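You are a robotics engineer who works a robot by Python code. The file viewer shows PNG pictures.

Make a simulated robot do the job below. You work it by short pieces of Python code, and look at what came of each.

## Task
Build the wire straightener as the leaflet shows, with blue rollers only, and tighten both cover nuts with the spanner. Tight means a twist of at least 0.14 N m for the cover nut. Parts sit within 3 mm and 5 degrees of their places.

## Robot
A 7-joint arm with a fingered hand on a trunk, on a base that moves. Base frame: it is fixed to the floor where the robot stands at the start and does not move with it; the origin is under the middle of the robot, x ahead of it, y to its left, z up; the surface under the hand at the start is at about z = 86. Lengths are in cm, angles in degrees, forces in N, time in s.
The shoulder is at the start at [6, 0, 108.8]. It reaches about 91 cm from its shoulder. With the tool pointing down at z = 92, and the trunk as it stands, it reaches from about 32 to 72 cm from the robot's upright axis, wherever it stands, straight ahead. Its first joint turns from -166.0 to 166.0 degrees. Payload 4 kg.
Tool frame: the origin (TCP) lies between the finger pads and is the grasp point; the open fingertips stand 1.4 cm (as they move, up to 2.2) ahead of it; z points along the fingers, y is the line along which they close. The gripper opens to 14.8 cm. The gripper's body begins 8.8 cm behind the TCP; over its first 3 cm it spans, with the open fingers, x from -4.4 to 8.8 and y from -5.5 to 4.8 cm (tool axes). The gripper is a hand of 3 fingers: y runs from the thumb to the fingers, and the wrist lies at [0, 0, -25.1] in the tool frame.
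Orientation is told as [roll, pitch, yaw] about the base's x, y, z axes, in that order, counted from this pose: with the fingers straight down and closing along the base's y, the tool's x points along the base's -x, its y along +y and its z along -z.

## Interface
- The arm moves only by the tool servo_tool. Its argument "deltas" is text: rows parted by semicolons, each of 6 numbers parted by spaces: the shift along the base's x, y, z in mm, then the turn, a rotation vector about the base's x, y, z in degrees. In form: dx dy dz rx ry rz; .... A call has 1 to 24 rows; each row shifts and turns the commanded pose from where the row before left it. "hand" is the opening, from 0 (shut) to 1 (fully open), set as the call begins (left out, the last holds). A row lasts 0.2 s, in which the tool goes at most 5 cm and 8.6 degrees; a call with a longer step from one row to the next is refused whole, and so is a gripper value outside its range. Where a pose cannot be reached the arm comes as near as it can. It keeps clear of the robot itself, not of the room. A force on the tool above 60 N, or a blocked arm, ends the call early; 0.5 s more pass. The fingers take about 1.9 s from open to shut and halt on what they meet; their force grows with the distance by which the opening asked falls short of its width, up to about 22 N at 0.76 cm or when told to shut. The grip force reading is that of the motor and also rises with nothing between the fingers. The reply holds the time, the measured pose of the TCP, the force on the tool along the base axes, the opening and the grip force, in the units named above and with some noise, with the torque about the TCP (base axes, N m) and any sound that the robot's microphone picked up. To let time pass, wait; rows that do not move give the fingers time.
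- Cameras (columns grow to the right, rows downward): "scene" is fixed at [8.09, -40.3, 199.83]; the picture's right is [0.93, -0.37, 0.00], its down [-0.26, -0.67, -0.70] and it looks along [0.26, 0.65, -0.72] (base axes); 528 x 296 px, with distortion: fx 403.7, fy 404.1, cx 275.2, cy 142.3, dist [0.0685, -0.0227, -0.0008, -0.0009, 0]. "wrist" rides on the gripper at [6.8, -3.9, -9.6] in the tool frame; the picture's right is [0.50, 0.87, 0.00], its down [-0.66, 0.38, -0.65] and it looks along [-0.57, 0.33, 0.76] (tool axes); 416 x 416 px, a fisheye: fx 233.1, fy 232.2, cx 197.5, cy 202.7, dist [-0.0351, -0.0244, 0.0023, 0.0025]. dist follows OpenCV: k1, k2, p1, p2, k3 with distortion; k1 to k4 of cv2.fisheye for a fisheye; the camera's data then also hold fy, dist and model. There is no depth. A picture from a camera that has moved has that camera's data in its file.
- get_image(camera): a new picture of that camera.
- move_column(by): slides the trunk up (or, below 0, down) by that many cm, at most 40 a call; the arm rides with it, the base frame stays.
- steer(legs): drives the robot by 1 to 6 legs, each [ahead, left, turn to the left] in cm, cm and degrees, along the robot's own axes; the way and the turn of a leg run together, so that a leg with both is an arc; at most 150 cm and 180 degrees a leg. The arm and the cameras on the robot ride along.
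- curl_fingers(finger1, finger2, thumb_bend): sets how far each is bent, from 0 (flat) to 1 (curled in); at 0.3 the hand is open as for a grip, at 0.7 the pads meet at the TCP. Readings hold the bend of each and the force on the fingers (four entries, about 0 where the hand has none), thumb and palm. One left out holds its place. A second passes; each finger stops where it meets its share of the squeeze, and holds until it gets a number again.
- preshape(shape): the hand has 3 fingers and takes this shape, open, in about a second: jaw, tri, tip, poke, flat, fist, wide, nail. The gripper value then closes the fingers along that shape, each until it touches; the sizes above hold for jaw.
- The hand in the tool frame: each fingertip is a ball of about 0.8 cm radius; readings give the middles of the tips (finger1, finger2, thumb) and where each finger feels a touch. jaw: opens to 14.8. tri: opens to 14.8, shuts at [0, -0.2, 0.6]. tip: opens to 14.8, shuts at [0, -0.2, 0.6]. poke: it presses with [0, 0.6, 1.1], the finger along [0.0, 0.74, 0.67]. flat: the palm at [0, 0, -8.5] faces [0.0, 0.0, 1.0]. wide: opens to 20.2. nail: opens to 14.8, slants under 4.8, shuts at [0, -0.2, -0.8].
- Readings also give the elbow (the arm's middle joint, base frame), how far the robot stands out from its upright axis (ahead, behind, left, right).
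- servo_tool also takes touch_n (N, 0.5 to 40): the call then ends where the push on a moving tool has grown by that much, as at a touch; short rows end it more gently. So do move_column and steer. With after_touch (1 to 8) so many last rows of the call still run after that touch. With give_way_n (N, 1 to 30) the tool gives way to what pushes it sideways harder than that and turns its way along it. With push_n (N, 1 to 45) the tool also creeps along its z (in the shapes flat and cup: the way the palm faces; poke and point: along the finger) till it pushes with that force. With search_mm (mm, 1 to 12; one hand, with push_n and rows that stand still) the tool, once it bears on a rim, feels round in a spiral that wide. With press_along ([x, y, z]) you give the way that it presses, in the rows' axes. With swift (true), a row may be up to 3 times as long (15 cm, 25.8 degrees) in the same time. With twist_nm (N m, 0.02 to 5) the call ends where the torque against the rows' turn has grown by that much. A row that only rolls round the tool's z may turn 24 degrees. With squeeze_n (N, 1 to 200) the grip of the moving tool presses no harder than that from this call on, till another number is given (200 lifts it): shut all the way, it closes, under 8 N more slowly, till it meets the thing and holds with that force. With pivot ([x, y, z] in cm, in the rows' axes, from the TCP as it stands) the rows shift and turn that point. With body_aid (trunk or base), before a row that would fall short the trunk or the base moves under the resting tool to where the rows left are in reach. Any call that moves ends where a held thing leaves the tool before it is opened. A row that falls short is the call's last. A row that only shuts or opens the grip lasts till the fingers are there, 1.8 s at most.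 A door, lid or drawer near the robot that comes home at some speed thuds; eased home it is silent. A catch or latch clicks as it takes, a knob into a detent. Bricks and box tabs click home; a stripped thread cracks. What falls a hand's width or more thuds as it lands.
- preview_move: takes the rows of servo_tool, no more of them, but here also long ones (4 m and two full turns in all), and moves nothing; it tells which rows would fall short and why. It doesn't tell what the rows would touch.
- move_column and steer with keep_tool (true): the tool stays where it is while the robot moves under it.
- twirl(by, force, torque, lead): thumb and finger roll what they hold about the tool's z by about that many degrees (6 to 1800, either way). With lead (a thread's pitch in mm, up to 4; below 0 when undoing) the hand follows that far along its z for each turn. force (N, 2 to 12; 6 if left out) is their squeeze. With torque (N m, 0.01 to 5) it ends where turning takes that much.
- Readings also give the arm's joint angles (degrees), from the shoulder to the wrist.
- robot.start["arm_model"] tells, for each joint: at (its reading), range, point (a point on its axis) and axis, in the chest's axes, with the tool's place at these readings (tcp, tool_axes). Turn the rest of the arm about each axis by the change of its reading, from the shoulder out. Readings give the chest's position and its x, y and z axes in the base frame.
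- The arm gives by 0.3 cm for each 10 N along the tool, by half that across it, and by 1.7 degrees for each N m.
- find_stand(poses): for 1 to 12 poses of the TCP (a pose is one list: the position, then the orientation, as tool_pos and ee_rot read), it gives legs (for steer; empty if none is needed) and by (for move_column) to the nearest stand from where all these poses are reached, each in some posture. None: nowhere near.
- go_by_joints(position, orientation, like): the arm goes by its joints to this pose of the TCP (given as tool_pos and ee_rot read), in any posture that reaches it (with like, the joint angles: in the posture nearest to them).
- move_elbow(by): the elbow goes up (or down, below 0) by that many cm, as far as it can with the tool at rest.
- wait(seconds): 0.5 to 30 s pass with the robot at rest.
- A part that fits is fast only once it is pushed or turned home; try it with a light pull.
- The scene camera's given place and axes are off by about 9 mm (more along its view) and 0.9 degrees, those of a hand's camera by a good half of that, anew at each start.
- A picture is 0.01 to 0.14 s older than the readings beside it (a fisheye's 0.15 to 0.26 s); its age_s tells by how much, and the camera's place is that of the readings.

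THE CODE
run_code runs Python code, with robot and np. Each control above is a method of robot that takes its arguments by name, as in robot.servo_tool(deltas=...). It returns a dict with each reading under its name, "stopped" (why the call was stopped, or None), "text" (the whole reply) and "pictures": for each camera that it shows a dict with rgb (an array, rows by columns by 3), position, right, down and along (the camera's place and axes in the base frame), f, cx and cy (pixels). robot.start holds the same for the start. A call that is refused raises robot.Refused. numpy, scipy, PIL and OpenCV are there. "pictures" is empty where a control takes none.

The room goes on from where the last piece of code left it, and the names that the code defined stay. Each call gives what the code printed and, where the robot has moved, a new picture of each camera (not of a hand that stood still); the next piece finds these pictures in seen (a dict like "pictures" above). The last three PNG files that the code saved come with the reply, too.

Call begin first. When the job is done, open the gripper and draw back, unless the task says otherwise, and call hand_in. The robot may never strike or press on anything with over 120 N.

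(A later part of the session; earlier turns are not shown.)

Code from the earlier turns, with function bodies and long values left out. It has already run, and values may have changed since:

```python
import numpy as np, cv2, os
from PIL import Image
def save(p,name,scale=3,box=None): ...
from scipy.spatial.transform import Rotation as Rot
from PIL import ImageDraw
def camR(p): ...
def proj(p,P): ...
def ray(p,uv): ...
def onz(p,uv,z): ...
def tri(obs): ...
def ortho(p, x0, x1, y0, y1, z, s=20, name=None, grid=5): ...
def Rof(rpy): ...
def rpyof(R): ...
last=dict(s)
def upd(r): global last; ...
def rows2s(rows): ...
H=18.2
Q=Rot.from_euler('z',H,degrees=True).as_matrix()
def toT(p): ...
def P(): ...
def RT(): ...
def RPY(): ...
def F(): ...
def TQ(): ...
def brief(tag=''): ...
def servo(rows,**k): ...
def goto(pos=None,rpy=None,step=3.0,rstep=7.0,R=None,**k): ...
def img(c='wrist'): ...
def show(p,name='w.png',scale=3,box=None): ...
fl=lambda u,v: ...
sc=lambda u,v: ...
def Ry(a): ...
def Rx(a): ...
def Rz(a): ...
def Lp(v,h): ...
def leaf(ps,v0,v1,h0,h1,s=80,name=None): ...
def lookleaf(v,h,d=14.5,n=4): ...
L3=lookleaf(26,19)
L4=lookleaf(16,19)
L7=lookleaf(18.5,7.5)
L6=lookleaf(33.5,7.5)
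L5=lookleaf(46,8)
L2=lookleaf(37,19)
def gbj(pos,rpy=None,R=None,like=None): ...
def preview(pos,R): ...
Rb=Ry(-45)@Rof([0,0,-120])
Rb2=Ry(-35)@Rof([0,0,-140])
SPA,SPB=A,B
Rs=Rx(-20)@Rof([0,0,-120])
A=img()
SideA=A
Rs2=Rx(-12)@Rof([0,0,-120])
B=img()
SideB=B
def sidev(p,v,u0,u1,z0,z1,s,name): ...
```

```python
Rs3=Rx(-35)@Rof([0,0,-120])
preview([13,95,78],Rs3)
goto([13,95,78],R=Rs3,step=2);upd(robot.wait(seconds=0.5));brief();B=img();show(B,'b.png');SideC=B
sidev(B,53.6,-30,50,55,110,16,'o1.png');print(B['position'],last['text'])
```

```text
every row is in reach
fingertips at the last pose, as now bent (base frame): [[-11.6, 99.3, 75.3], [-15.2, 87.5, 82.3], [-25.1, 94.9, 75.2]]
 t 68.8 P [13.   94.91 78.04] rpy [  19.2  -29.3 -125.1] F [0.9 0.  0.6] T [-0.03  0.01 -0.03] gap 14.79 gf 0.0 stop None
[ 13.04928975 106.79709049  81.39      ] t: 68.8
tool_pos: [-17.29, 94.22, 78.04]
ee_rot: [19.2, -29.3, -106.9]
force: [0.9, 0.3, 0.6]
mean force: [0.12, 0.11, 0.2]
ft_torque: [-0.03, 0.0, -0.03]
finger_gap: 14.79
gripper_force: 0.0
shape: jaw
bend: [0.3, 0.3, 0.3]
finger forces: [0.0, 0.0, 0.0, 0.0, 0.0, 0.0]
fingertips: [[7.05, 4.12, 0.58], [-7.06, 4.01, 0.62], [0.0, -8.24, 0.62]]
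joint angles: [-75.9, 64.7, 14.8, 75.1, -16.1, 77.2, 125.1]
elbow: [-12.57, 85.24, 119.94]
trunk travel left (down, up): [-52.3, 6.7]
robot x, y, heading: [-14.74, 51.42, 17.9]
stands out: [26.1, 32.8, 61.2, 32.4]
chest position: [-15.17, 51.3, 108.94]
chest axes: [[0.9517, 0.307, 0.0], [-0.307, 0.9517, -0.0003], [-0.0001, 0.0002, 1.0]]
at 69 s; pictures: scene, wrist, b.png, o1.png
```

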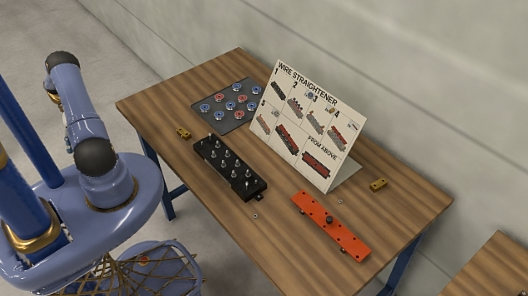

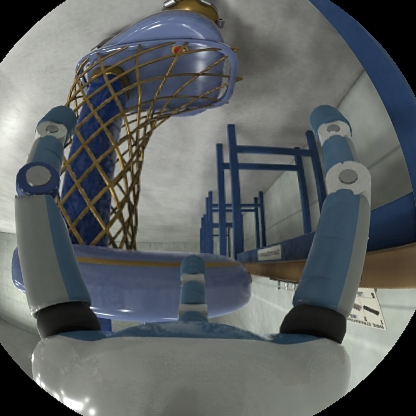

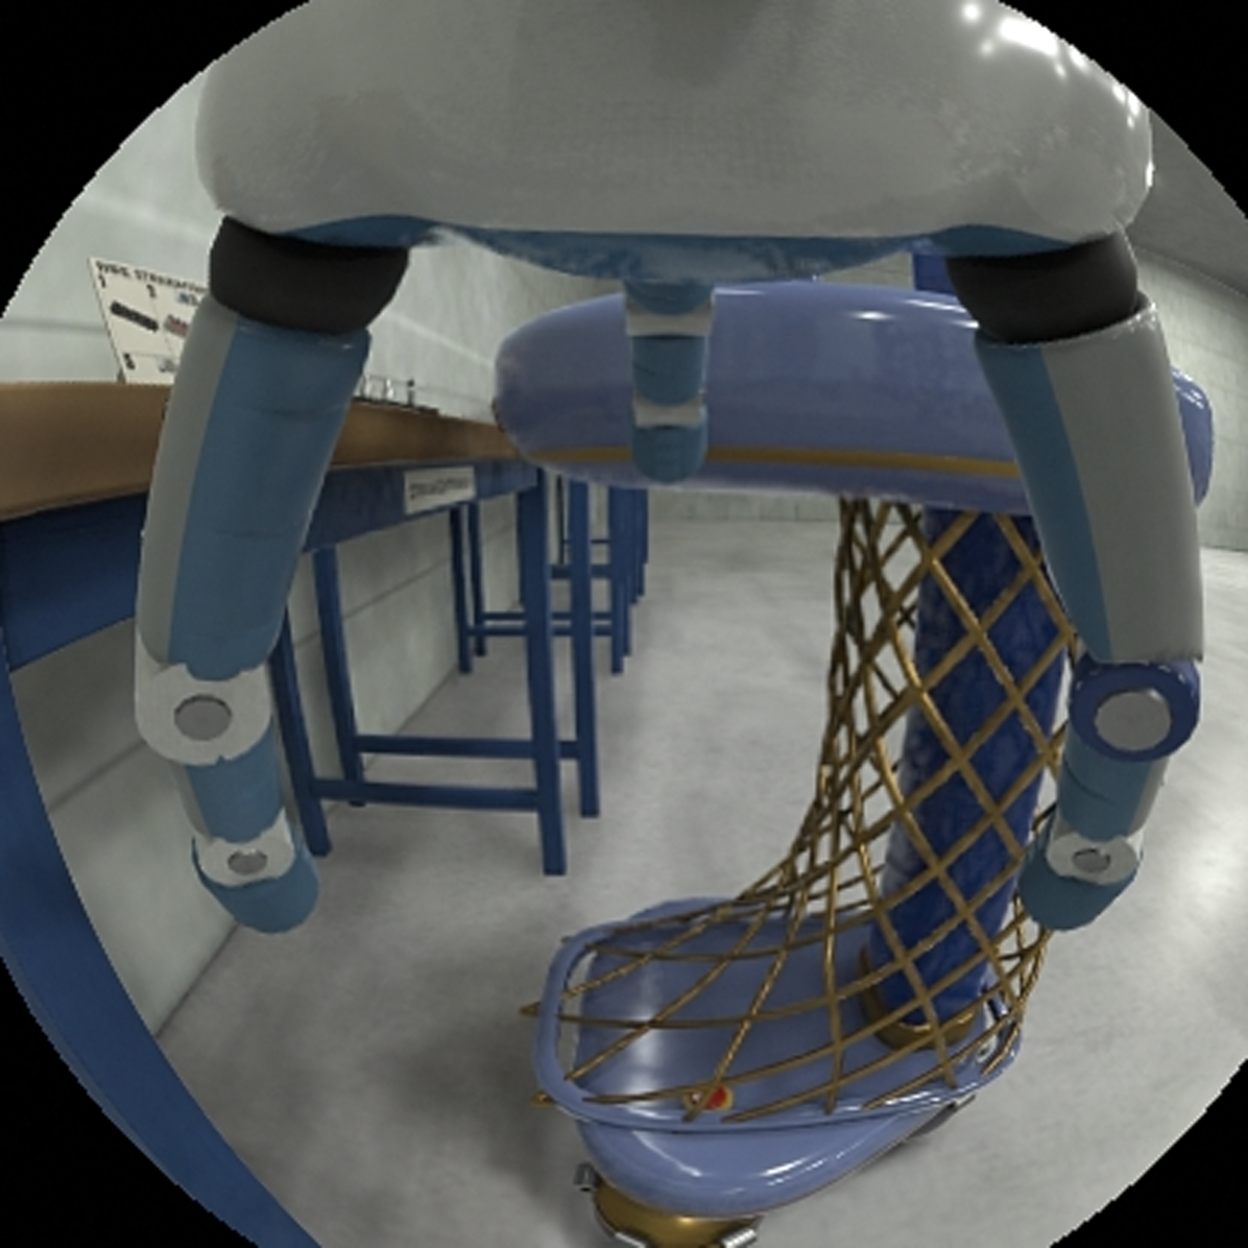

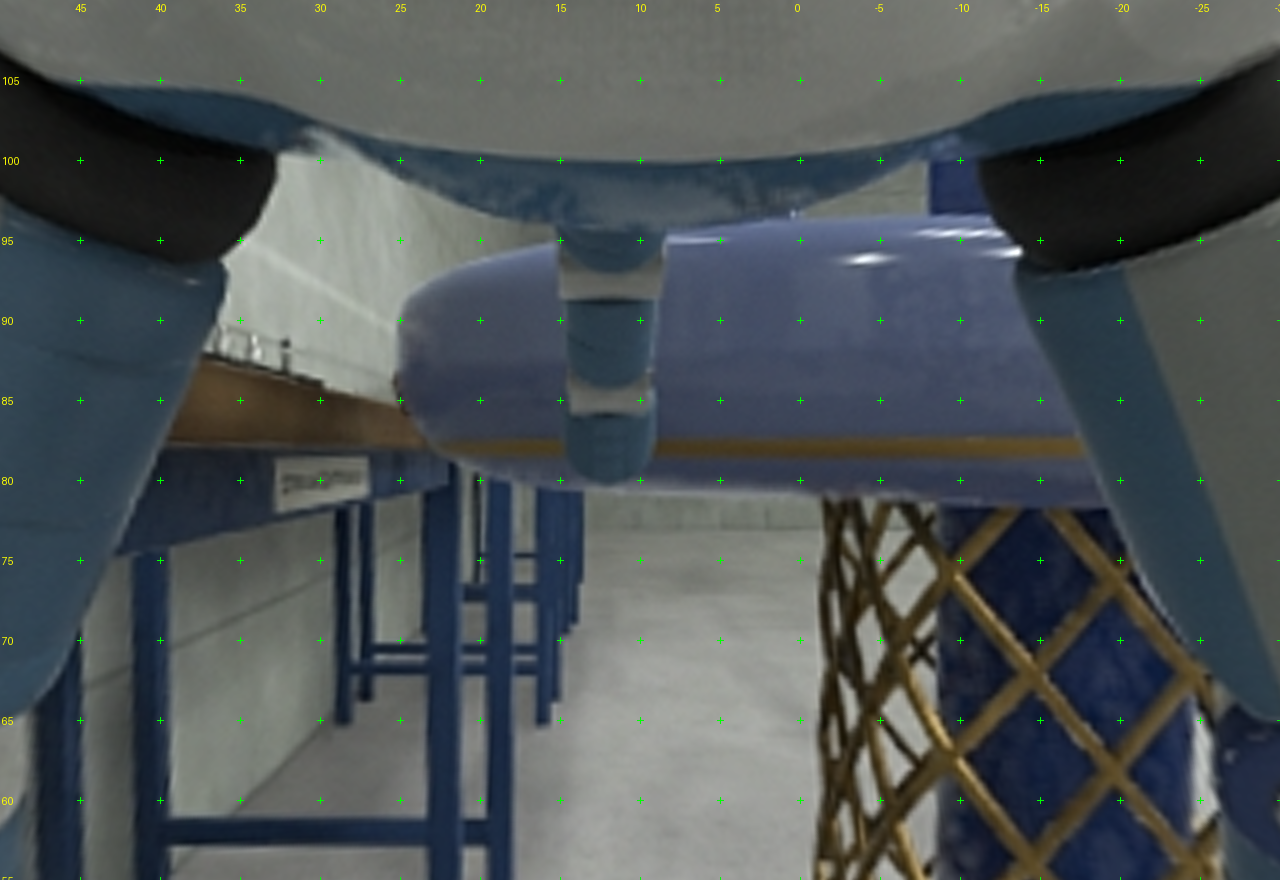

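```python
goto([13,98,106],[0,0,-120],step=2.5);goto([30,85,114],[0,0,-100]);goto([44,45,110],[0,0,-30]);print(last['text'])
def snap(n=3,w=0.6):
    upd(robot.wait(seconds=w))
    ps=[img() for i in range(n)]
    p=dict(ps[0]);p['rgb']=np.clip(np.mean([q['rgb'].astype(float) for q in ps],0)+.5,0,255).astype(np.uint8)
    for k in ('position','right','down','along'): p[k]=np.mean([q[k] for q in ps],0)
    p['spread']=np.std([q['position'] for q in ps],0)
    return p
A=snap(6);print(A['spread'],A['position'],A['P'],A['R'].T@(A['position']-A['P']),(camR(A)@A['R']).round(4))
for i in range(5):
    upd(robot.wait(seconds=0.5));print(last['tool_pos'],last['ee_rot'],img()['position'])
show(A,'a.png')
```

```text
t: 77.1
tool_pos: [27.71, 56.32, 109.8]
ee_rot: [0.2, 0.0, -11.8]
force: [-0.5, 0.0, -0.1]
ft_torque: [-0.01, 0.04, 0.02]
finger_gap: 14.79
gripper_force: 0.1
shape: jaw
bend: [0.3, 0.3, 0.3]
finger forces: [0.0, 0.0, 0.0, 0.0, 0.0, 0.1]
fingertips: [[7.05, 4.12, 0.58], [-7.06, 4.01, 0.62], [0.0, -8.24, 0.62]]
joint angles: [-10.4, 3.6, -24.7, 106.0, 1.8, 70.8, -75.2]
elbow: [-3.95, 54.06, 142.33]
joints allow a turn about the tool's z of: [250.0, -90.0]
trunk travel left (down, up): [-52.3, 6.7]
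robot x, y, heading: [-14.74, 51.42, 17.9]
stands out: [51.4, 32.8, 34.0, 32.4]
chest position: [-15.2, 51.38, 108.82]
chest axes: [[0.9517, 0.3071, -0.0001], [-0.3071, 0.9517, -0.0002], [0.0, 0.0002, 1.0]]
[7.10542736e-15 7.10542736e-15 1.42108547e-14] [ 36.25228084  44.81936784 119.3       ] [ 43.92054518  44.8982473  109.81      ] [ 6.58489877 -3.86925356 -9.51507147] [[ 5.003e-01  8.659e-01  7.000e-04]
 [-6.548e-01  3.789e-01 -6.538e-01]
 [-5.664e-01  3.266e-01  7.566e-01]]
[27.69, 56.37, 109.82] [0.2, -0.1, -11.9] [ 36.25228084  44.81936784 119.31      ]
[27.69, 56.37, 109.81] [0.2, -0.1, -11.9] [ 36.25228084  44.81936784 119.31      ]
[27.69, 56.37, 109.81] [0.2, -0.1, -11.9] [ 36.25228084  44.81936784 119.31      ]
[27.69, 56.37, 109.81] [0.2, -0.1, -11.9] [ 36.25228084  44.81936784 119.31      ]
[27.69, 56.37, 109.81] [0.2, -0.1, -11.9] [ 36.25228084  44.81936784 119.31      ]
at 80 s; pictures: scene, wrist, a.png
```

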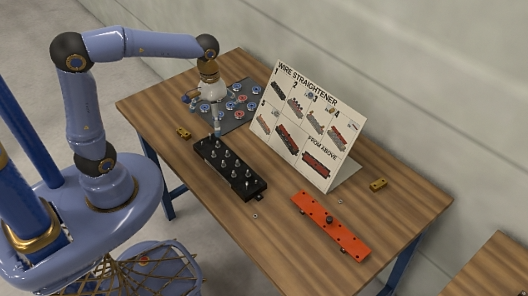

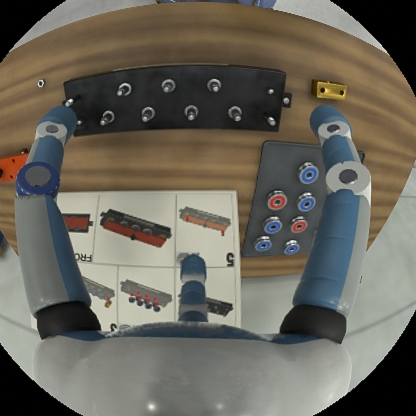

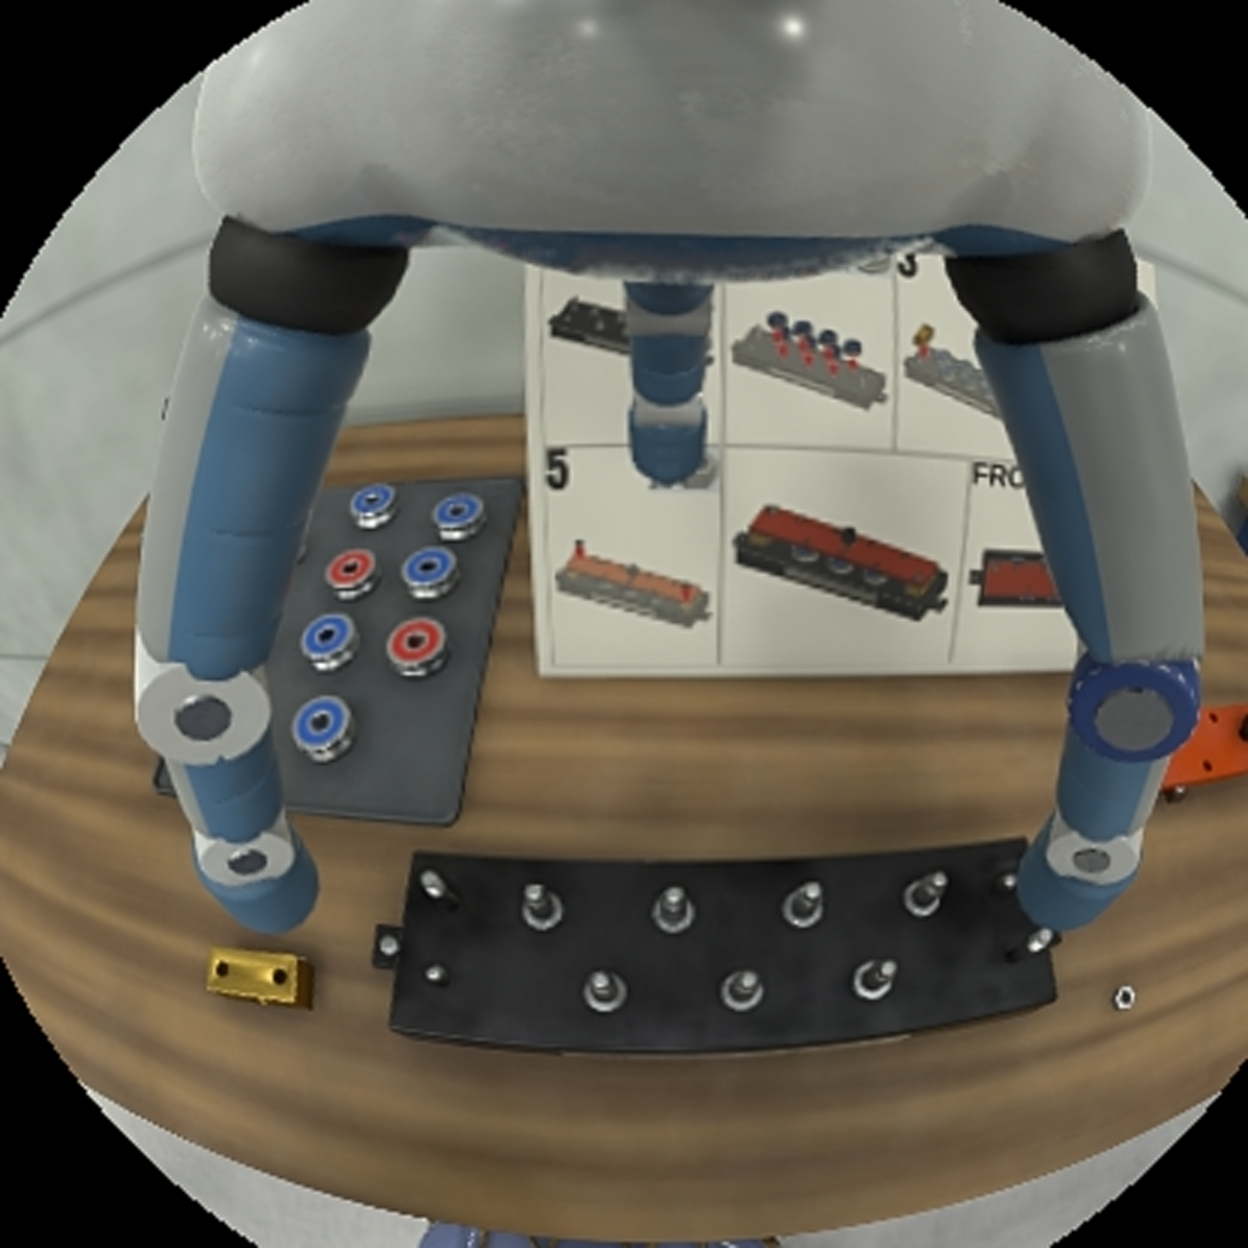

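```python
np.set_printoptions(suppress=True,linewidth=160)
for p in [A,SideA,SideB,SideC,SPA,SPB,L2[0],L3[0],L4[0],L5[0],L6[0],L7[0]]:
    M=camR(p)@p['R']
    print((p['R'].T@(p['position']-p['P'])).round(2),M[2].round(4),M[0].round(4))
```

```text
[ 6.58 -3.87 -9.52] [-0.5664  0.3266  0.7566] [0.5003 0.8659 0.0007]
[ 6.76 -3.78 -9.6 ] [-0.5652  0.3276  0.7572] [ 0.5007  0.8655 -0.0007]
[ 6.91 -3.8  -9.49] [-0.5644  0.3287  0.7571] [ 0.5022  0.8646 -0.001 ]
[ 6.87 -3.89 -9.5 ] [-0.567   0.3267  0.7561] [ 0.4983  0.8671 -0.0012]
[ 6.78 -3.95 -9.53] [-0.5663  0.3285  0.7559] [ 0.4998  0.8662 -0.0018]
[ 6.77 -3.93 -9.44] [-0.5675  0.3248  0.7567] [0.499  0.8666 0.0022]
[ 6.77 -3.85 -9.53] [-0.5662  0.3282  0.7561] [ 0.5006  0.8657 -0.0008]
[ 6.81 -3.96 -9.63] [-0.5659  0.3282  0.7563] [ 0.5005  0.8658 -0.0012]
[ 6.88 -3.86 -9.53] [-0.5673  0.3291  0.7548] [ 0.5017  0.865  -0.0001]
[ 6.7  -3.98 -9.62] [-0.5653  0.3282  0.7568] [ 0.5012  0.8653 -0.0008]
[ 6.87 -3.89 -9.48] [-0.5667  0.3254  0.757 ] [0.4998 0.8661 0.0018]
[ 6.74 -3.85 -9.55] [-0.5646  0.328   0.7573] [ 0.502   0.8649 -0.0003]
at 80 s; pictures: none, as the robot has not moved
```

```python
r=upd(robot.move_column(by=-18,keep_tool=True));print(r['text'])
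goto([40,56,108],[0,0,-120]);goto([38,56,108],[0,0,-210]);A=snap();show(A,'a.png');brief()
print(onz(A,[fl(620,800)],85.7))
```

```text
t: 83.4
tool_pos: [27.73, 56.35, 109.98]
ee_rot: [0.2, -0.3, -11.8]
force: [-0.8, 0.7, 0.9]
ft_torque: [-0.02, 0.03, -0.01]
finger_gap: 14.79
gripper_force: 0.1
shape: jaw
bend: [0.3, 0.3, 0.3]
finger forces: [0.0, 0.0, 0.0, 0.0, 0.0, 0.1]
fingertips: [[7.05, 4.12, 0.58], [-7.06, 4.01, 0.62], [0.0, -8.24, 0.62]]
joint angles: [-9.4, 5.3, -25.2, 72.0, 2.4, 102.9, -75.5]
elbow: [-3.04, 54.6, 124.28]
trunk travel left (down, up): [-34.3, 24.7]
robot x, y, heading: [-14.74, 51.42, 17.9]
stands out: [51.4, 32.8, 34.0, 32.4]
chest position: [-15.17, 51.33, 90.78]
chest axes: [[0.9517, 0.307, 0.0], [-0.307, 0.9517, -0.0001], [0.0, 0.0001, 1.0]]
 t 90.1 P [ 37.83  56.04 108.04] rpy [ -0.2   0.2 150.5] F [ 0.4 -0.  -0.4] T [-0.03  0.01 -0.04] gap 14.79 gf 0.0 stop None
[[29.40890116 54.3278619  85.7       ]]
at 90 s; pictures: scene, wrist, a.png
```

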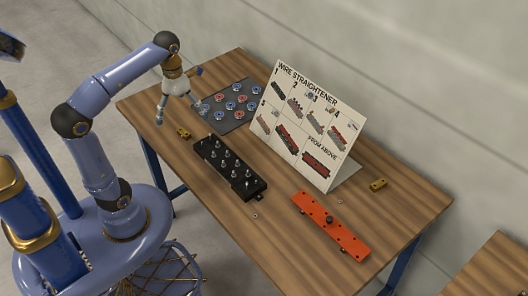

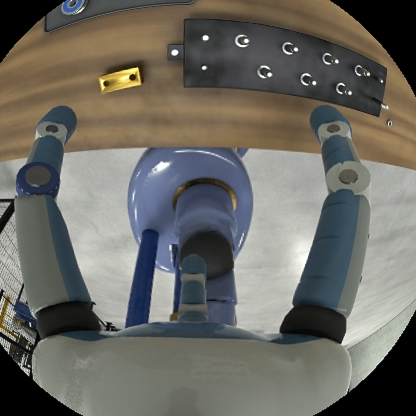

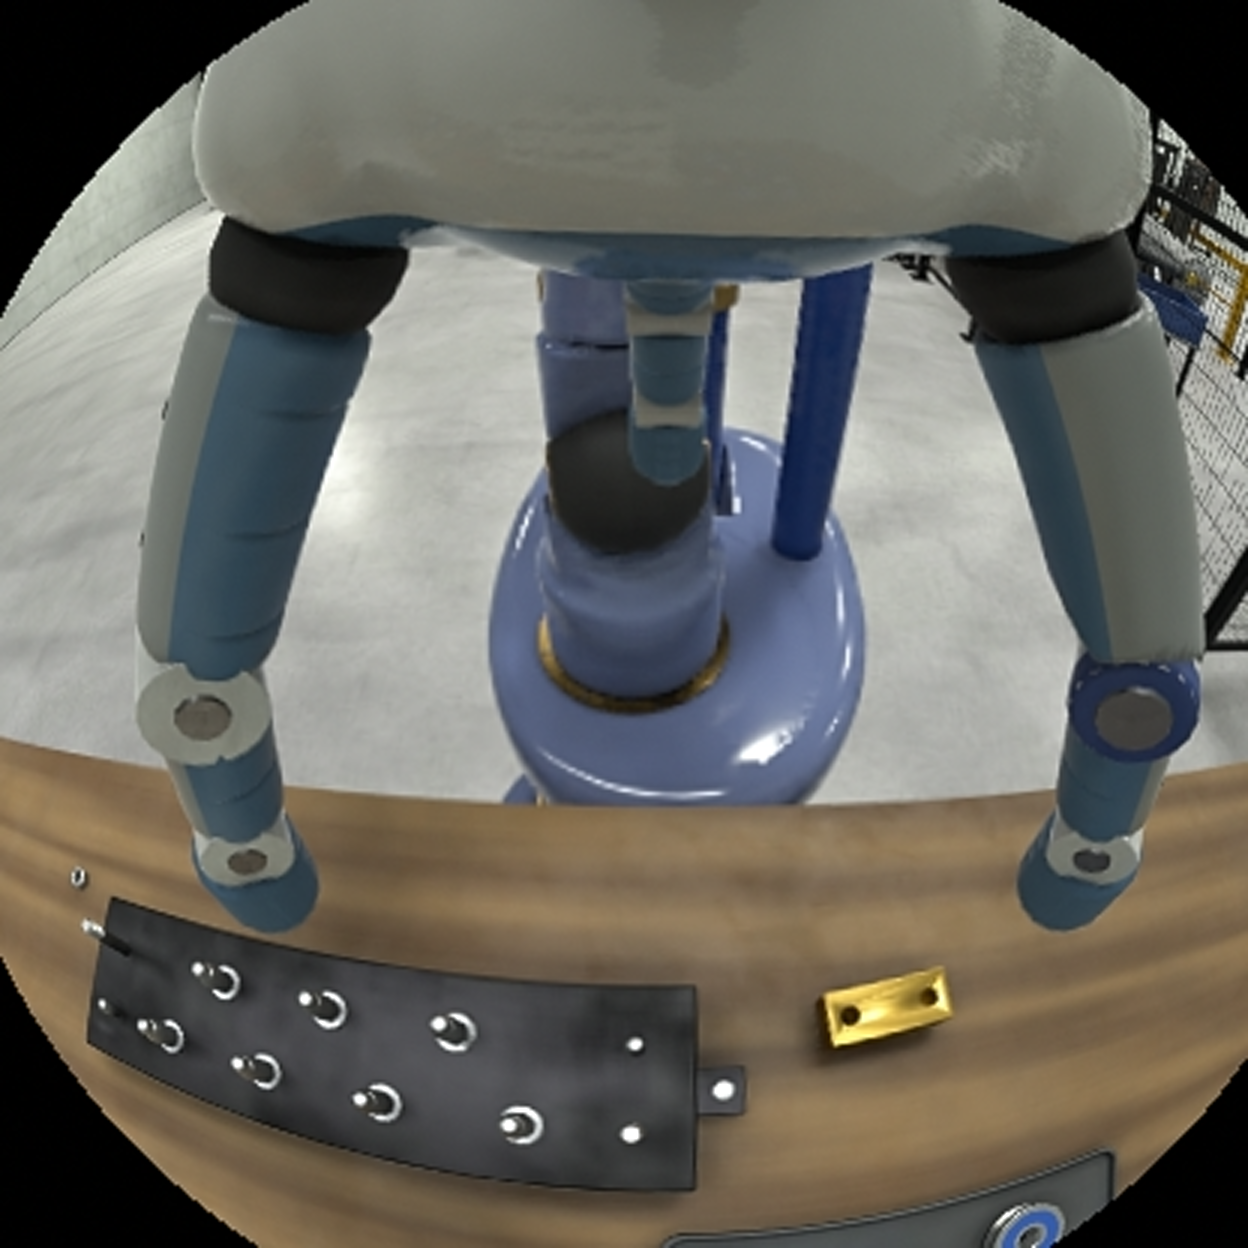

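```python
print('wheel outer',onz(SideB,[fl(665,1020),fl(590,915),fl(745,985)],3),onz(SideB,[fl(665,1000),fl(585,915),fl(745,985)],8))
print('leg',onz(SideB,[fl(485,1158),fl(487,1133),fl(452,1158)],0),onz(SideB,[fl(558,611),fl(330,612),fl(592,553)],0))
print('wall',onz(SideB,[fl(100,1065),fl(150,920),fl(290,650),fl(440,440)],0))
print('table corner',onz(SideA,[fl(405,1067)],85.7))
```

```text
wheel outer [[11.63800616 77.73716814  3.        ]
 [21.56000926 62.23456777  3.        ]
 [ 1.64001805 72.92761967  3.        ]] [[11.73287287 77.01408483  8.        ]
 [21.67553917 65.16621918  8.        ]
 [ 2.34951425 75.17770519  8.        ]]
leg [[32.38435689 97.69454565  0.        ]
 [32.4373505  94.13779925  0.        ]
 [36.35326436 98.40884505  0.        ]] [[ 34.13427347 -12.92195764   0.        ]
 [ 88.64895164 -12.55415179   0.        ]
 [ 28.80435987 -38.01022836   0.        ]]
wall [[  94.25564189  102.90838854    0.        ]
 [  93.73720063   73.37451713    0.        ]
 [  93.13762204    2.01736516    0.        ]
 [  91.93214687 -122.90902923    0.        ]]
table corner [[ 28.62279349 101.34260812  85.7       ]]
at 90 s; pictures: none, as the robot has not moved
```

```python
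goto([44,56,108],[0,0,-210])
r=upd(robot.steer(legs=[[0,6,0],[11.3,0,0]],touch_n=8));print(r['text'],r['stopped'])
def stand(): 
    x,y,h=last['robot x, y, heading'];return (Q.T@np.array([x,y,0]))[:2].round(2),round(h-H,1),(Q.T@np.array(last['chest position'])).round(2)
print(stand())
goto([42,58,106],[0,0,-210]);A=snap();show(A,'a.png');brief();print(last['text'])
```

```text
t: 95.6
tool_pos: [33.22, 76.32, 107.91]
ee_rot: [-0.3, 0.1, 168.2]
force: [0.2, -0.7, -0.1]
ft_torque: [-0.01, -0.03, -0.02]
finger_gap: 14.79
gripper_force: 0.1
shape: jaw
bend: [0.3, 0.3, 0.3]
finger forces: [0.0, 0.0, 0.0, 0.0, 0.1, 0.1]
fingertips: [[7.05, 4.12, 0.58], [-7.06, 4.01, 0.62], [0.0, -8.24, 0.62]]
joint angles: [-10.6, 2.3, -6.7, 78.8, 0.4, 98.8, 123.8]
elbow: [4.14, 64.46, 124.41]
trunk travel left (down, up): [-34.4, 24.6]
robot x, y, heading: [-6.22, 61.0, 17.9]
stands out: [53.2, 34.4, 34.0, 31.2]
chest position: [-6.18, 60.69, 90.94]
chest axes: [[0.9515, 0.3078, 0.0001], [-0.3078, 0.9515, -0.0001], [-0.0001, 0.0, 1.0]] None
(array([13.14, 59.89]), -0.3, array([13.08, 59.58, 90.94]))
 t 97.8 P [ 42.    58.02 106.  ] rpy [  0.1   0.3 150.1] F [-0.   0.2 -0.6] T [ 0.02 -0.01  0.  ] gap 14.79 gf 0.0 stop None
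t: 97.8
tool_pos: [21.78, 68.24, 106.0]
ee_rot: [0.1, 0.3, 168.3]
force: [-0.1, 0.2, -0.6]
mean force: [0.29, -0.09, 0.23]
ft_torque: [0.02, 0.0, 0.0]
finger_gap: 14.79
gripper_force: 0.0
shape: jaw
bend: [0.3, 0.3, 0.3]
finger forces: [0.0, 0.1, 0.0, 0.0, 0.0, 0.0]
fingertips: [[7.05, 4.12, 0.58], [-7.06, 4.01, 0.62], [0.0, -8.24, 0.62]]
joint angles: [-8.2, -21.3, -7.3, 104.1, -2.9, 96.9, 120.8]
elbow: [-8.39, 57.78, 123.41]
trunk travel left (down, up): [-34.4, 24.6]
robot x, y, heading: [-6.24, 61.0, 17.9]
stands out: [39.8, 34.4, 34.0, 31.2]
chest position: [-6.18, 60.69, 90.94]
chest axes: [[0.9515, 0.3078, 0.0], [-0.3078, 0.9515, -0.0001], [0.0, 0.0, 1.0]]
at 98 s; pictures: scene, wrist, a.png
```

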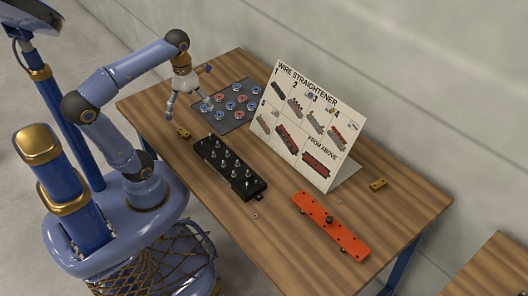

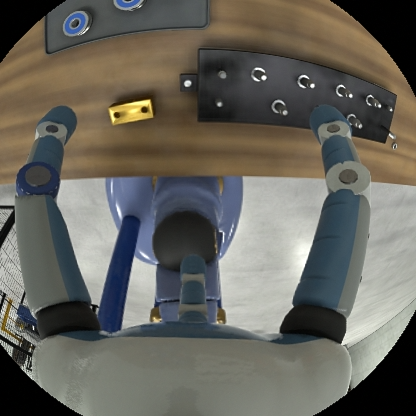

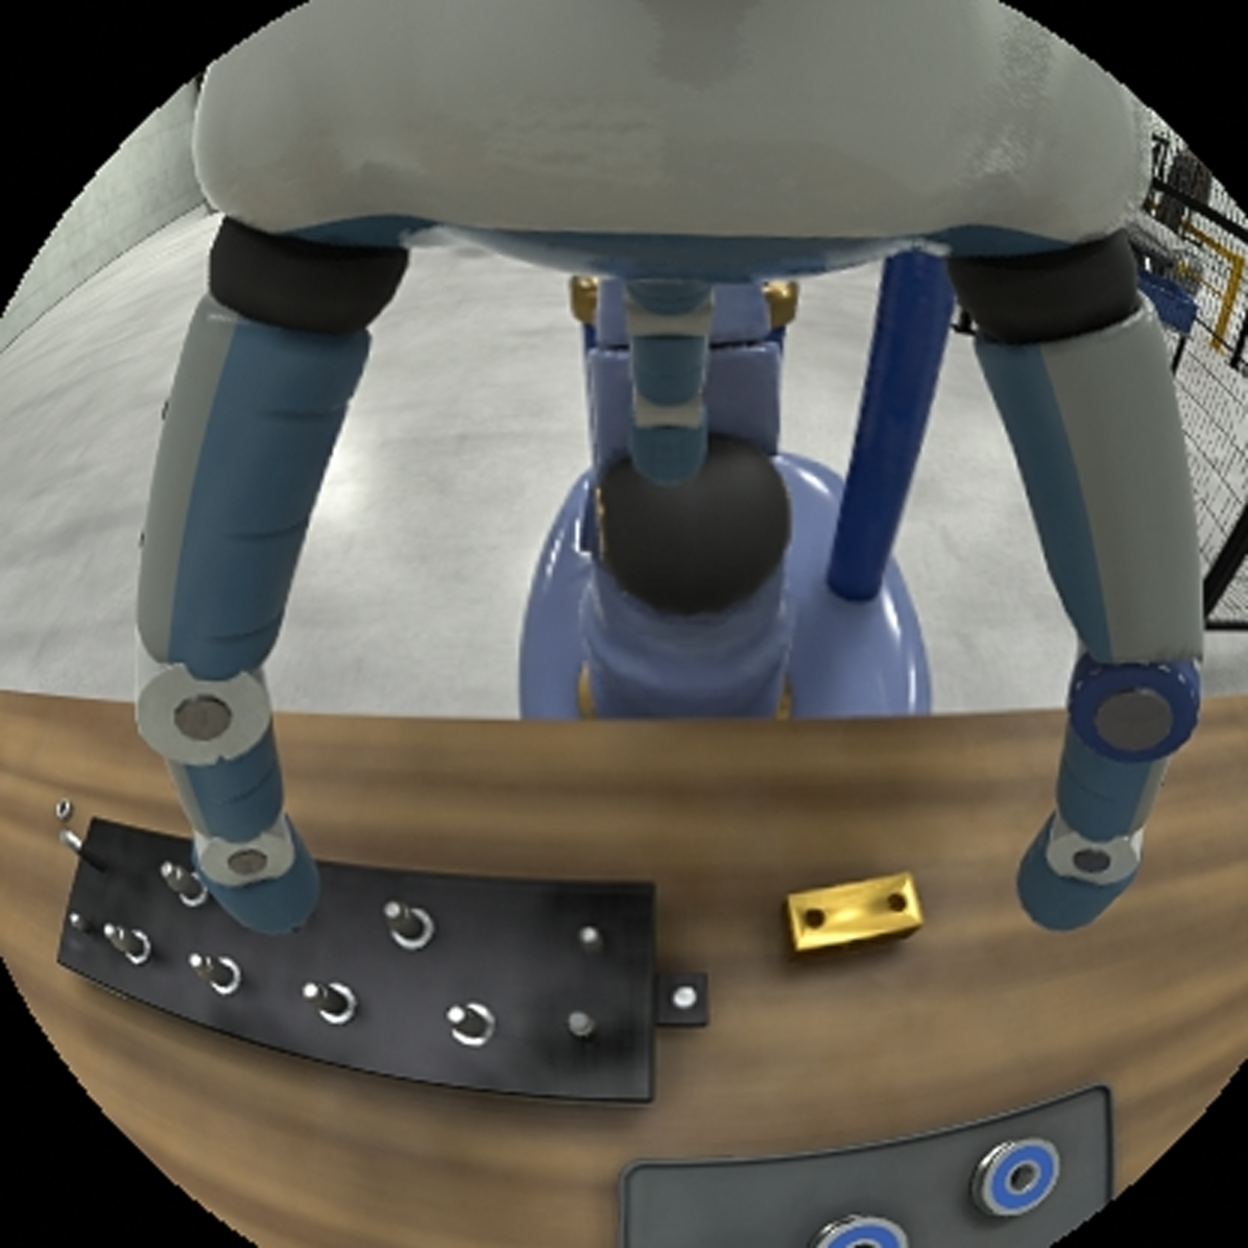

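```python
cal=[]
def camdir(yaw): return np.array([np.cos(np.radians(yaw+30)),np.sin(np.radians(yaw+30)),0])
goto([52,68,104],[0,0,-210])
for yaw,z,c in [(-240,100,(62,68)),(-210,96,(62,68)),(-180,102,(63,68)),(-150,95,(64,67)),(-120,101,(64,67)),(-90,95,(64,68)),(-60,103,(62,69)),(-30,95,(63,68)),(-30,104,(58,70)),(0,96,(64,68)),(30,102,(63,68)),(60,95,(64,70))]:
    goto([c[0],c[1],z],[0,0,yaw]);cal.append(snap(2));brief()
    print(last['elbow'],last['joint angles'])
m=np.vstack([np.hstack([cal[i*4+j]['rgb'] for j in range(4)]) for i in range(3)]);save(m,'a.png',1)
```

```text
t 101.2 P [ 62.18  68.19 100.14] rpy [  0.2  -0.1 120.1] F [-0.2  0.2  0.3] T [-0.02  0.01  0.03] gap 14.79 gf 0.1 stop None
[9.69, 68.19, 122.72] [-11.5, 13.8, 0.2, 78.2, 0.0, 88.1, 161.4]
 t 103.1 P [62.02 67.98 95.73] rpy [ -0.2   0.2 149.8] F [ 0.4  0.2 -0.5] T [0. 0. 0.] gap 14.79 gf 0.1 stop None
[9.46, 67.9, 123.04] [-9.0, 13.2, 3.1, 86.6, -0.7, 80.0, 132.0]
 t 105.2 P [ 63.    67.96 102.03] rpy [  0.   -0.1 180. ] F [-0.2 -1.3  0. ] T [-0.02  0.01  0.04] gap 14.79 gf 0.1 stop None
[10.48, 68.09, 122.34] [-6.5, 15.4, 6.3, 72.7, -1.7, 91.9, 102.2]
 t 107.2 P [63.86 67.03 94.93] rpy [   0.     0.  -150.3] F [-0.7 -0.6  0.3] T [ 0.01  0.01 -0.01] gap 14.79 gf 0.0 stop None
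[11.4, 67.5, 122.01] [-2.7, 16.4, 9.2, 83.8, -2.6, 79.9, 71.9]
 t 109.2 P [ 64.03  67.04 100.94] rpy [   0.2    0.2 -119.8] F [ 0.  -0.3 -0.4] T [ 0.01  0.03 -0.02] gap 14.79 gf 0.0 stop None
[11.73, 67.44, 121.94] [-0.2, 16.9, 13.0, 72.8, -3.7, 90.3, 42.2]
 t 111.3 P [64.09 67.83 95.14] rpy [ -0.3  -0.1 -89.8] F [-0.6  0.2  0.3] T [ 0.01 -0.   -0.02] gap 14.79 gf 0.1 stop None
[12.49, 67.29, 121.55] [2.0, 17.7, 17.0, 82.4, -5.2, 81.0, 14.5]
 t 113.2 P [ 61.77  69.   102.83] rpy [  0.3   0.  -60.3] F [ 0.6  0.9 -0.1] T [-0.01 -0.01  0.  ] gap 14.79 gf 0.0 stop None
[10.56, 66.69, 122.56] [3.5, 14.6, 21.5, 73.3, -5.3, 92.7, -12.9]
 t 115.2 P [63.24 68.2  95.2 ] rpy [ -0.1   0.2 -29.7] F [ 1.   0.3 -0.2] T [-0.02  0.02 -0.02] gap 14.79 gf 0.0 stop None
[12.22, 66.41, 122.43] [7.6, 16.8, 24.4, 84.5, -7.0, 80.3, -43.5]
 t 117.0 P [ 57.99  69.99 103.85] rpy [ -0.1  -0.2 -30.2] F [-0.2 -0.3 -0.1] T [-0.04 -0.01  0.02] gap 14.79 gf 0.1 stop None
[7.39, 66.01, 123.6] [6.3, 8.6, 25.6, 79.3, -3.8, 92.9, -41.2]
 t 119.1 P [63.89 68.06 96.29] rpy [ 0.   0.1 -0.1] F [-0.1  0.4 -0.1] T [ 0.01 -0.01 -0.01] gap 14.79 gf 0.1 stop None
[12.76, 66.33, 121.88] [9.3, 18.3, 27.1, 80.9, -8.3, 82.8, -72.5]
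 t 121.0 P [ 63.13  67.74 101.77] rpy [-0.2 -0.1 30.1] F [ 0.2 -0.3 -0.3] T [-0.01 -0.01 -0.04] gap 14.79 gf 0.0 stop None
[12.46, 65.54, 122.15] [12.2, 17.3, 31.7, 73.0, -9.1, 91.9, -102.4]
 t 123.1 P [63.76 70.04 94.91] rpy [ 0.1  0.3 60.2] F [-0.8 -0.4 -0.3] T [ 0.03 -0.01  0.01] gap 14.79 gf 0.1 stop None
[13.68, 65.93, 121.3] [13.2, 20.4, 36.3, 82.2, -12.2, 81.6, -127.3]
at 123 s; pictures: scene, wrist, a.png
```

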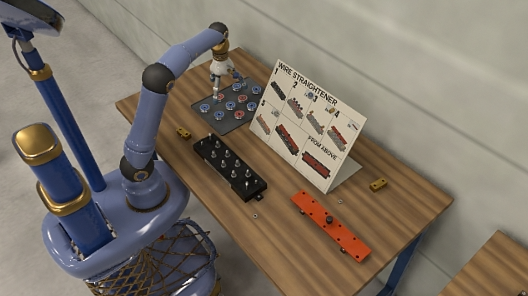

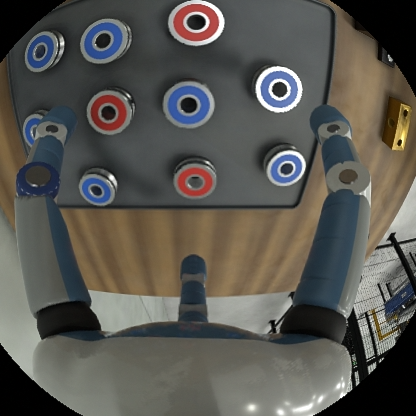

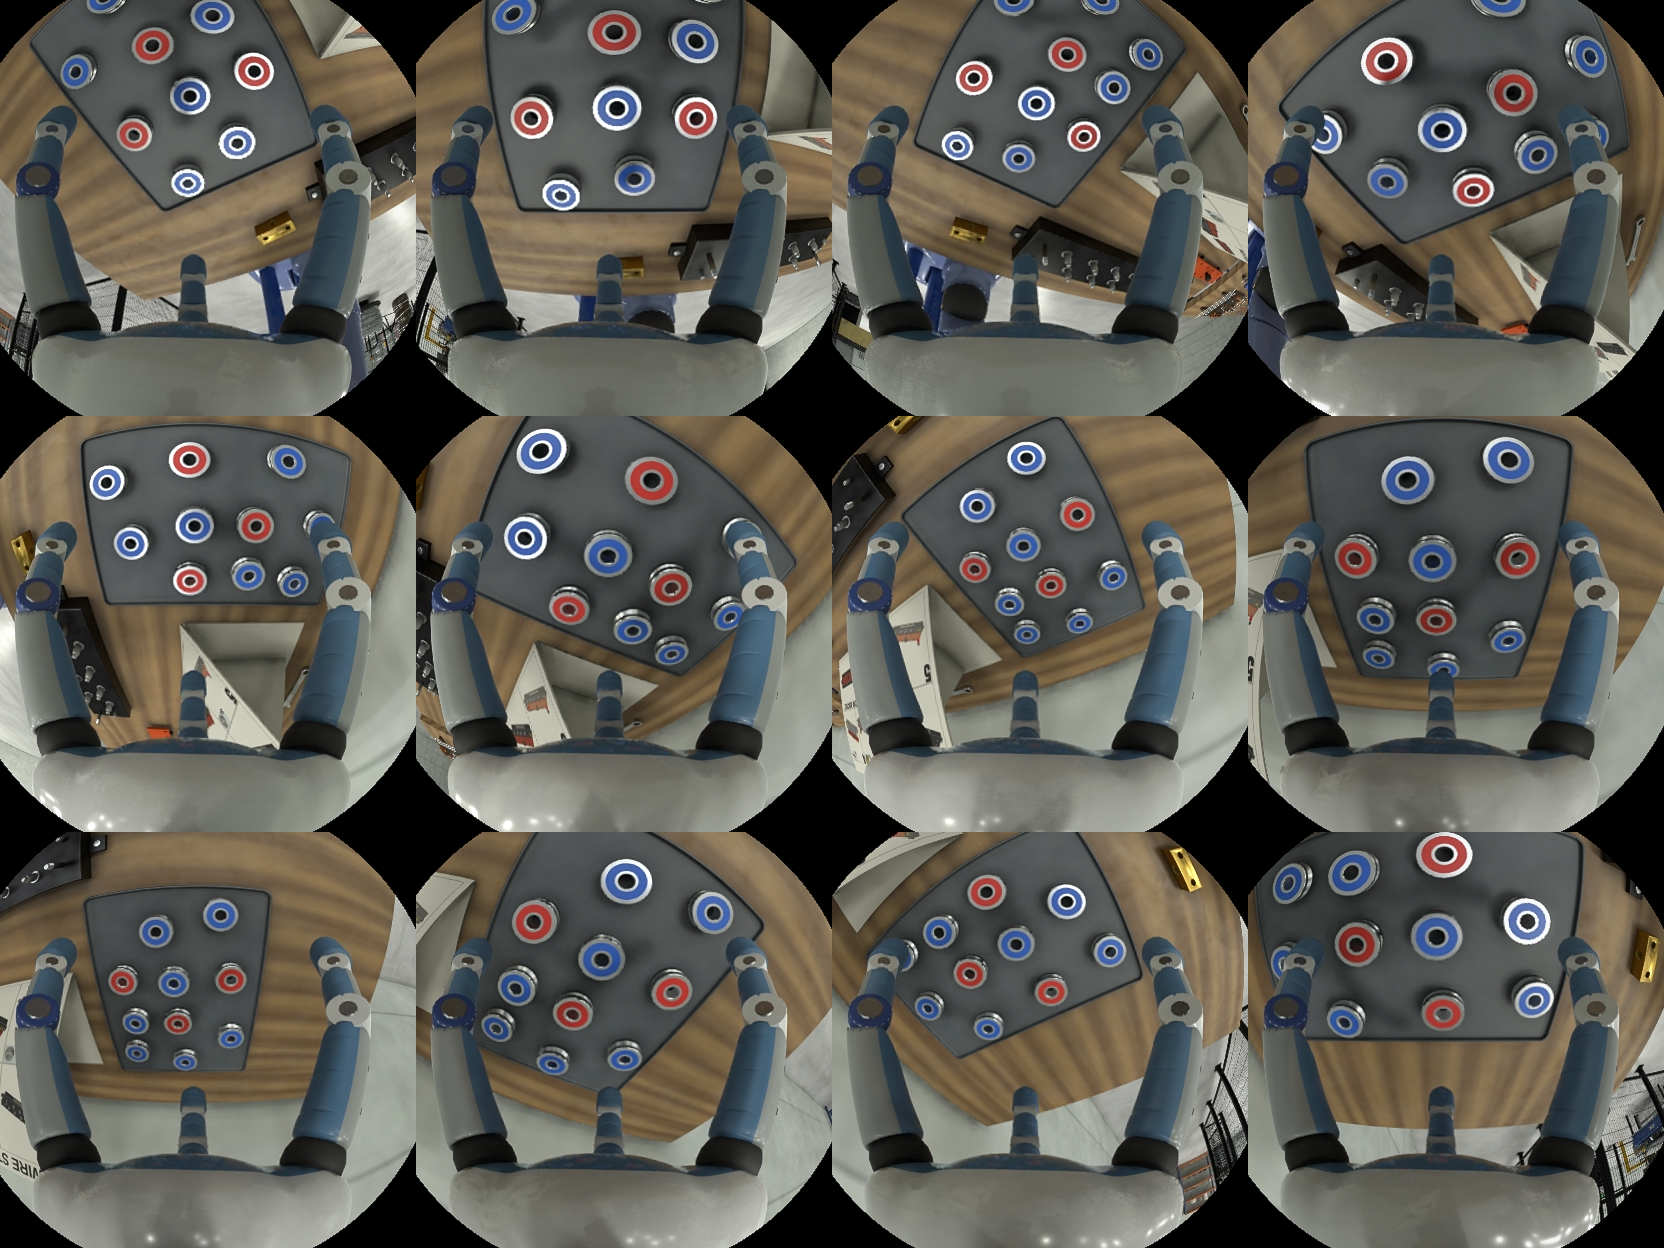

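```python
from scipy.optimize import least_squares
from scipy import ndimage as ndi
def samp(im,uv):
    return np.stack([ndi.map_coordinates(im[...,c].astype(float),[uv[...,1],uv[...,0]],order=1,mode='nearest') for c in range(3)],-1)
def chroma(c,col):
    return (c[...,2]-c[...,0]) if col=='b' else (c[...,0]-c[...,2])
def ringfit(p,c,col,ex=np.array([1.,0,0]),ey=np.array([0,1.,0]),it=3,r0=0.95,r1=2.1):
    c=np.array(c,float);th=np.linspace(0,2*np.pi,72,endpoint=False);rs=np.linspace(r0,r1,60)
    D=np.cos(th)[:,None]*ex+np.sin(th)[:,None]*ey
    for k in range(it):
        uv=proj(p,c+D[:,None,:]*rs[None,:,None])
        if uv.min()<1 or uv.max()>414: return None
        g=chroma(samp(p['rgb'],uv),col)
        top=np.median(g.max(1));pts=[]
        if top<30:return None
        for i in range(72):
            j=int(np.argmax(g[i]>0.75*top))
            if g[i,j]<=0.75*top: continue
            b=np.nonzero(g[i,j:]<0.5*top)[0]
            if len(b)==0: continue
            b=b[0]+j;f=(g[i,b-1]-0.5*top)/(g[i,b-1]-g[i,b]);r=rs[b-1]+f*(rs[1]-rs[0]);pts.append((r*np.cos(th[i]),r*np.sin(th[i])))
        if len(pts)<25:return None
        pts=np.array(pts)
        f=least_squares(lambda x:np.hypot(pts[:,0]-x[0],pts[:,1]-x[1])-x[2],[0,0,1.4],loss='soft_l1',f_scale=0.03)
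        c=c+f.x[0]*ex+f.x[1]*ey
    return c,f.x[2],np.sqrt(np.mean(f.fun**2)),len(pts)
ortho(cal[8],50,85,52,82,87.6,30,'a.png',grid=5)
def blobs(p,z=87.6):
    im=ortho(p,50,85,52,82,z,20,grid=0).astype(float);out=[]
    for col in 'br':
        m=ndi.binary_fill_holes((chroma(im,col)>50)&((im[...,1]<0.62*im[...,0]) if col=='r' else (im[...,2]>1.3*im[...,1])))
        L,n=ndi.label(m)
        for i in range(1,n+1):
            a=(L==i).sum()/400
            if 4<a<9:
                yy,xx=ndi.center_of_mass(L==i);out.append((85-(yy+.5)/20,82-(xx+.5)/20,col))
    return out
RB=blobs(cal[8]);print(RB)
```

```text
[(np.float64(78.3878688010044), np.float64(67.78218769617075), 'b'), (np.float64(76.34331903945112), np.float64(59.98126072041166), 'b'), (np.float64(73.1921114599686), np.float64(74.86879905808478), 'b'), (np.float64(70.20886454183267), np.float64(60.86258300132802), 'b'), (np.float64(63.877242152466366), np.float64(66.8908392056374), 'b'), (np.float64(56.97179715302491), np.float64(65.20186832740214), 'b'), (np.float64(55.05964041653108), np.float64(72.46361047835991), 'b'), (np.float64(70.32008088478045), np.float64(67.08950973918785), 'r'), (np.float64(63.370777414075285), np.float64(74.0564566284779), 'r'), (np.float64(63.33998535632932), np.float64(60.20223722746502), 'r')]
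at 123 s; pictures: a.png
```

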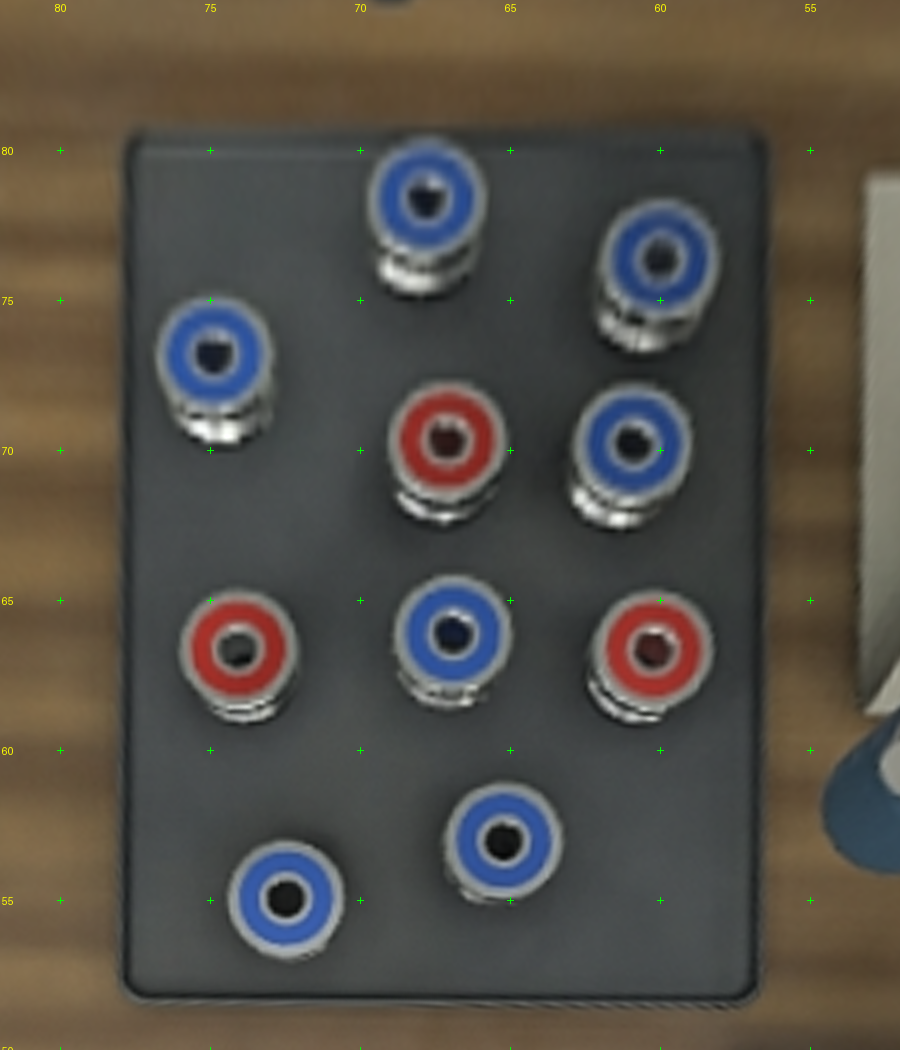

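```python
obs=[]
for i,p in enumerate(cal):
    bl=blobs(p)
    for j,(x,y,col) in enumerate(RB):
        c=[b for b in bl if b[2]==col and np.hypot(b[0]-x,b[1]-y)<2]
        if not c: continue
        f=ringfit(p,[c[0][0],c[0][1],87.6],col)
        if f and f[2]<0.05 and f[3]>68: obs.append((i,j,proj(p,f[0])))
print(len(obs))
Mn=np.mean([camR(p)@p['R'] for p in cal+[SideA,SideB,SideC,SPA,SPB]],0);U_,_,V_=np.linalg.svd(Mn);Mn=U_@V_   # cam axes in tool
tn=np.mean([p['R'].T@(p['position']-p['P']) for p in cal+[SideA,SideB,SideC,SPA,SPB]],0);print(Mn,tn)
def mk(p,Rc,pos,intr=None):
    q=dict(p);q['right'],q['down'],q['along']=Rc;q['position']=pos
    if intr is not None:
        q['f']=233.1*(1+intr[0]);q['fy']=232.2*(1+intr[0]);q['cx']=197.5+intr[1];q['cy']=202.7+intr[2]
    return q
def ba(mode,free=False,intr=False):
    def cams(x):
        out=[]
        for i,p in enumerate(cal):
            if mode=='cam': Rt=camR(p).T@Mn;Pt=p['position']-Rt@tn
            elif mode=='tool': Rt=p['R'];Pt=p['P']
            else:
                R1=camR(p).T@Mn;Rt=Rot.from_matrix([R1,p['R']]).mean().as_matrix();Pt=(p['position']-R1@tn+p['P'])/2
            if free:
                d=x[30+6*i:36+6*i];Pt=Pt+d[:3];Rt=Rot.from_rotvec(d[3:],degrees=True).as_matrix()@Rt
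            Rc=Rot.from_rotvec(x[3:6],degrees=True).as_matrix()@Mn@Rt.T
            out.append(mk(p,Rc,Pt+Rt@(tn+x[:3]),x[27:30]))
        return out
    def res(x):
        cs=cams(x);X=np.c_[x[6:26].reshape(10,2),np.full(10,x[26])]
        r=np.concatenate([proj(cs[i],X[j])-uv for i,j,uv in obs])/0.15
        pr=x[27:30]/(np.array([0.02,3,3]) if intr else 1e-6)
        if free: pr=np.r_[pr,(x[30:].reshape(-1,6)/[.05,.05,.05,.08,.08,.08]).ravel()]
        return np.r_[r,pr]
    x0=np.r_[np.zeros(6),np.array([b[:2] for b in RB]).ravel(),87.6,0,0,0,np.zeros(6*len(cal) if free else 0)]
    f=least_squares(res,x0,x_scale='jac');x=f.x
    print(mode,free,intr,'rms px',np.sqrt(np.mean(f.fun[:2*len(obs)]**2))*0.15,'mount',x[:6].round(3),'z',x[26].round(3),'intr',x[27:30].round(4))
    if free: print(' pose dev',x[30:].reshape(-1,6).std(0).round(3))
    return x
for mode in ('cam','tool','both'):
    ba(mode);xx=ba(mode,True)
xi=ba('both',True,True)
```

```text
103
[[ 0.50029379  0.86585569 -0.00021651]
 [-0.65511857  0.37836578 -0.65395642]
 [-0.56614996  0.32731217  0.75653219]] [ 6.79628104 -3.89287121 -9.53257094]
cam False False rms px 0.6806607736362696 mount [-0.12   0.143 -1.186 -0.5   -1.397  1.36 ] z 88.269 intr [-0.  0.  0.]
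cam True False rms px 0.08201676865551613 mount [-0.12   0.1    3.047 -0.44  -1.276  0.84 ] z 84.027 intr [-0.  0.  0.]
 pose dev [0.072 0.052 0.043 0.034 0.045 0.043]
tool False False rms px 0.46980495880548084 mount [-0.204  0.117 -3.332 -0.343 -0.96   0.038] z 90.729 intr [0. 0. 0.]
tool True False rms px 0.08315528183644166 mount [-0.136  0.174  1.204 -0.437 -0.894  0.394] z 85.991 intr [-0.  0.  0.]
 pose dev [0.042 0.039 0.061 0.037 0.03  0.063]
both False False rms px 0.501095117382681 mount [-0.172  0.138 -1.462 -0.439 -1.179  0.715] z 88.716 intr [0. 0. 0.]
both True False rms px 0.0812419249261321 mount [-0.125  0.137  1.255 -0.438 -1.078  0.609] z 85.876 intr [-0.  0.  0.]
 pose dev [0.047 0.035 0.047 0.028 0.027 0.041]
both True True rms px 0.06908085828306042 mount [-0.106  0.144  1.3   -0.122 -1.286  0.627] z 85.782 intr [0.0079 0.9509 1.9226]
 pose dev [0.046 0.035 0.046 0.029 0.024 0.04 ]
at 123 s; pictures: none, as the robot has not moved
```

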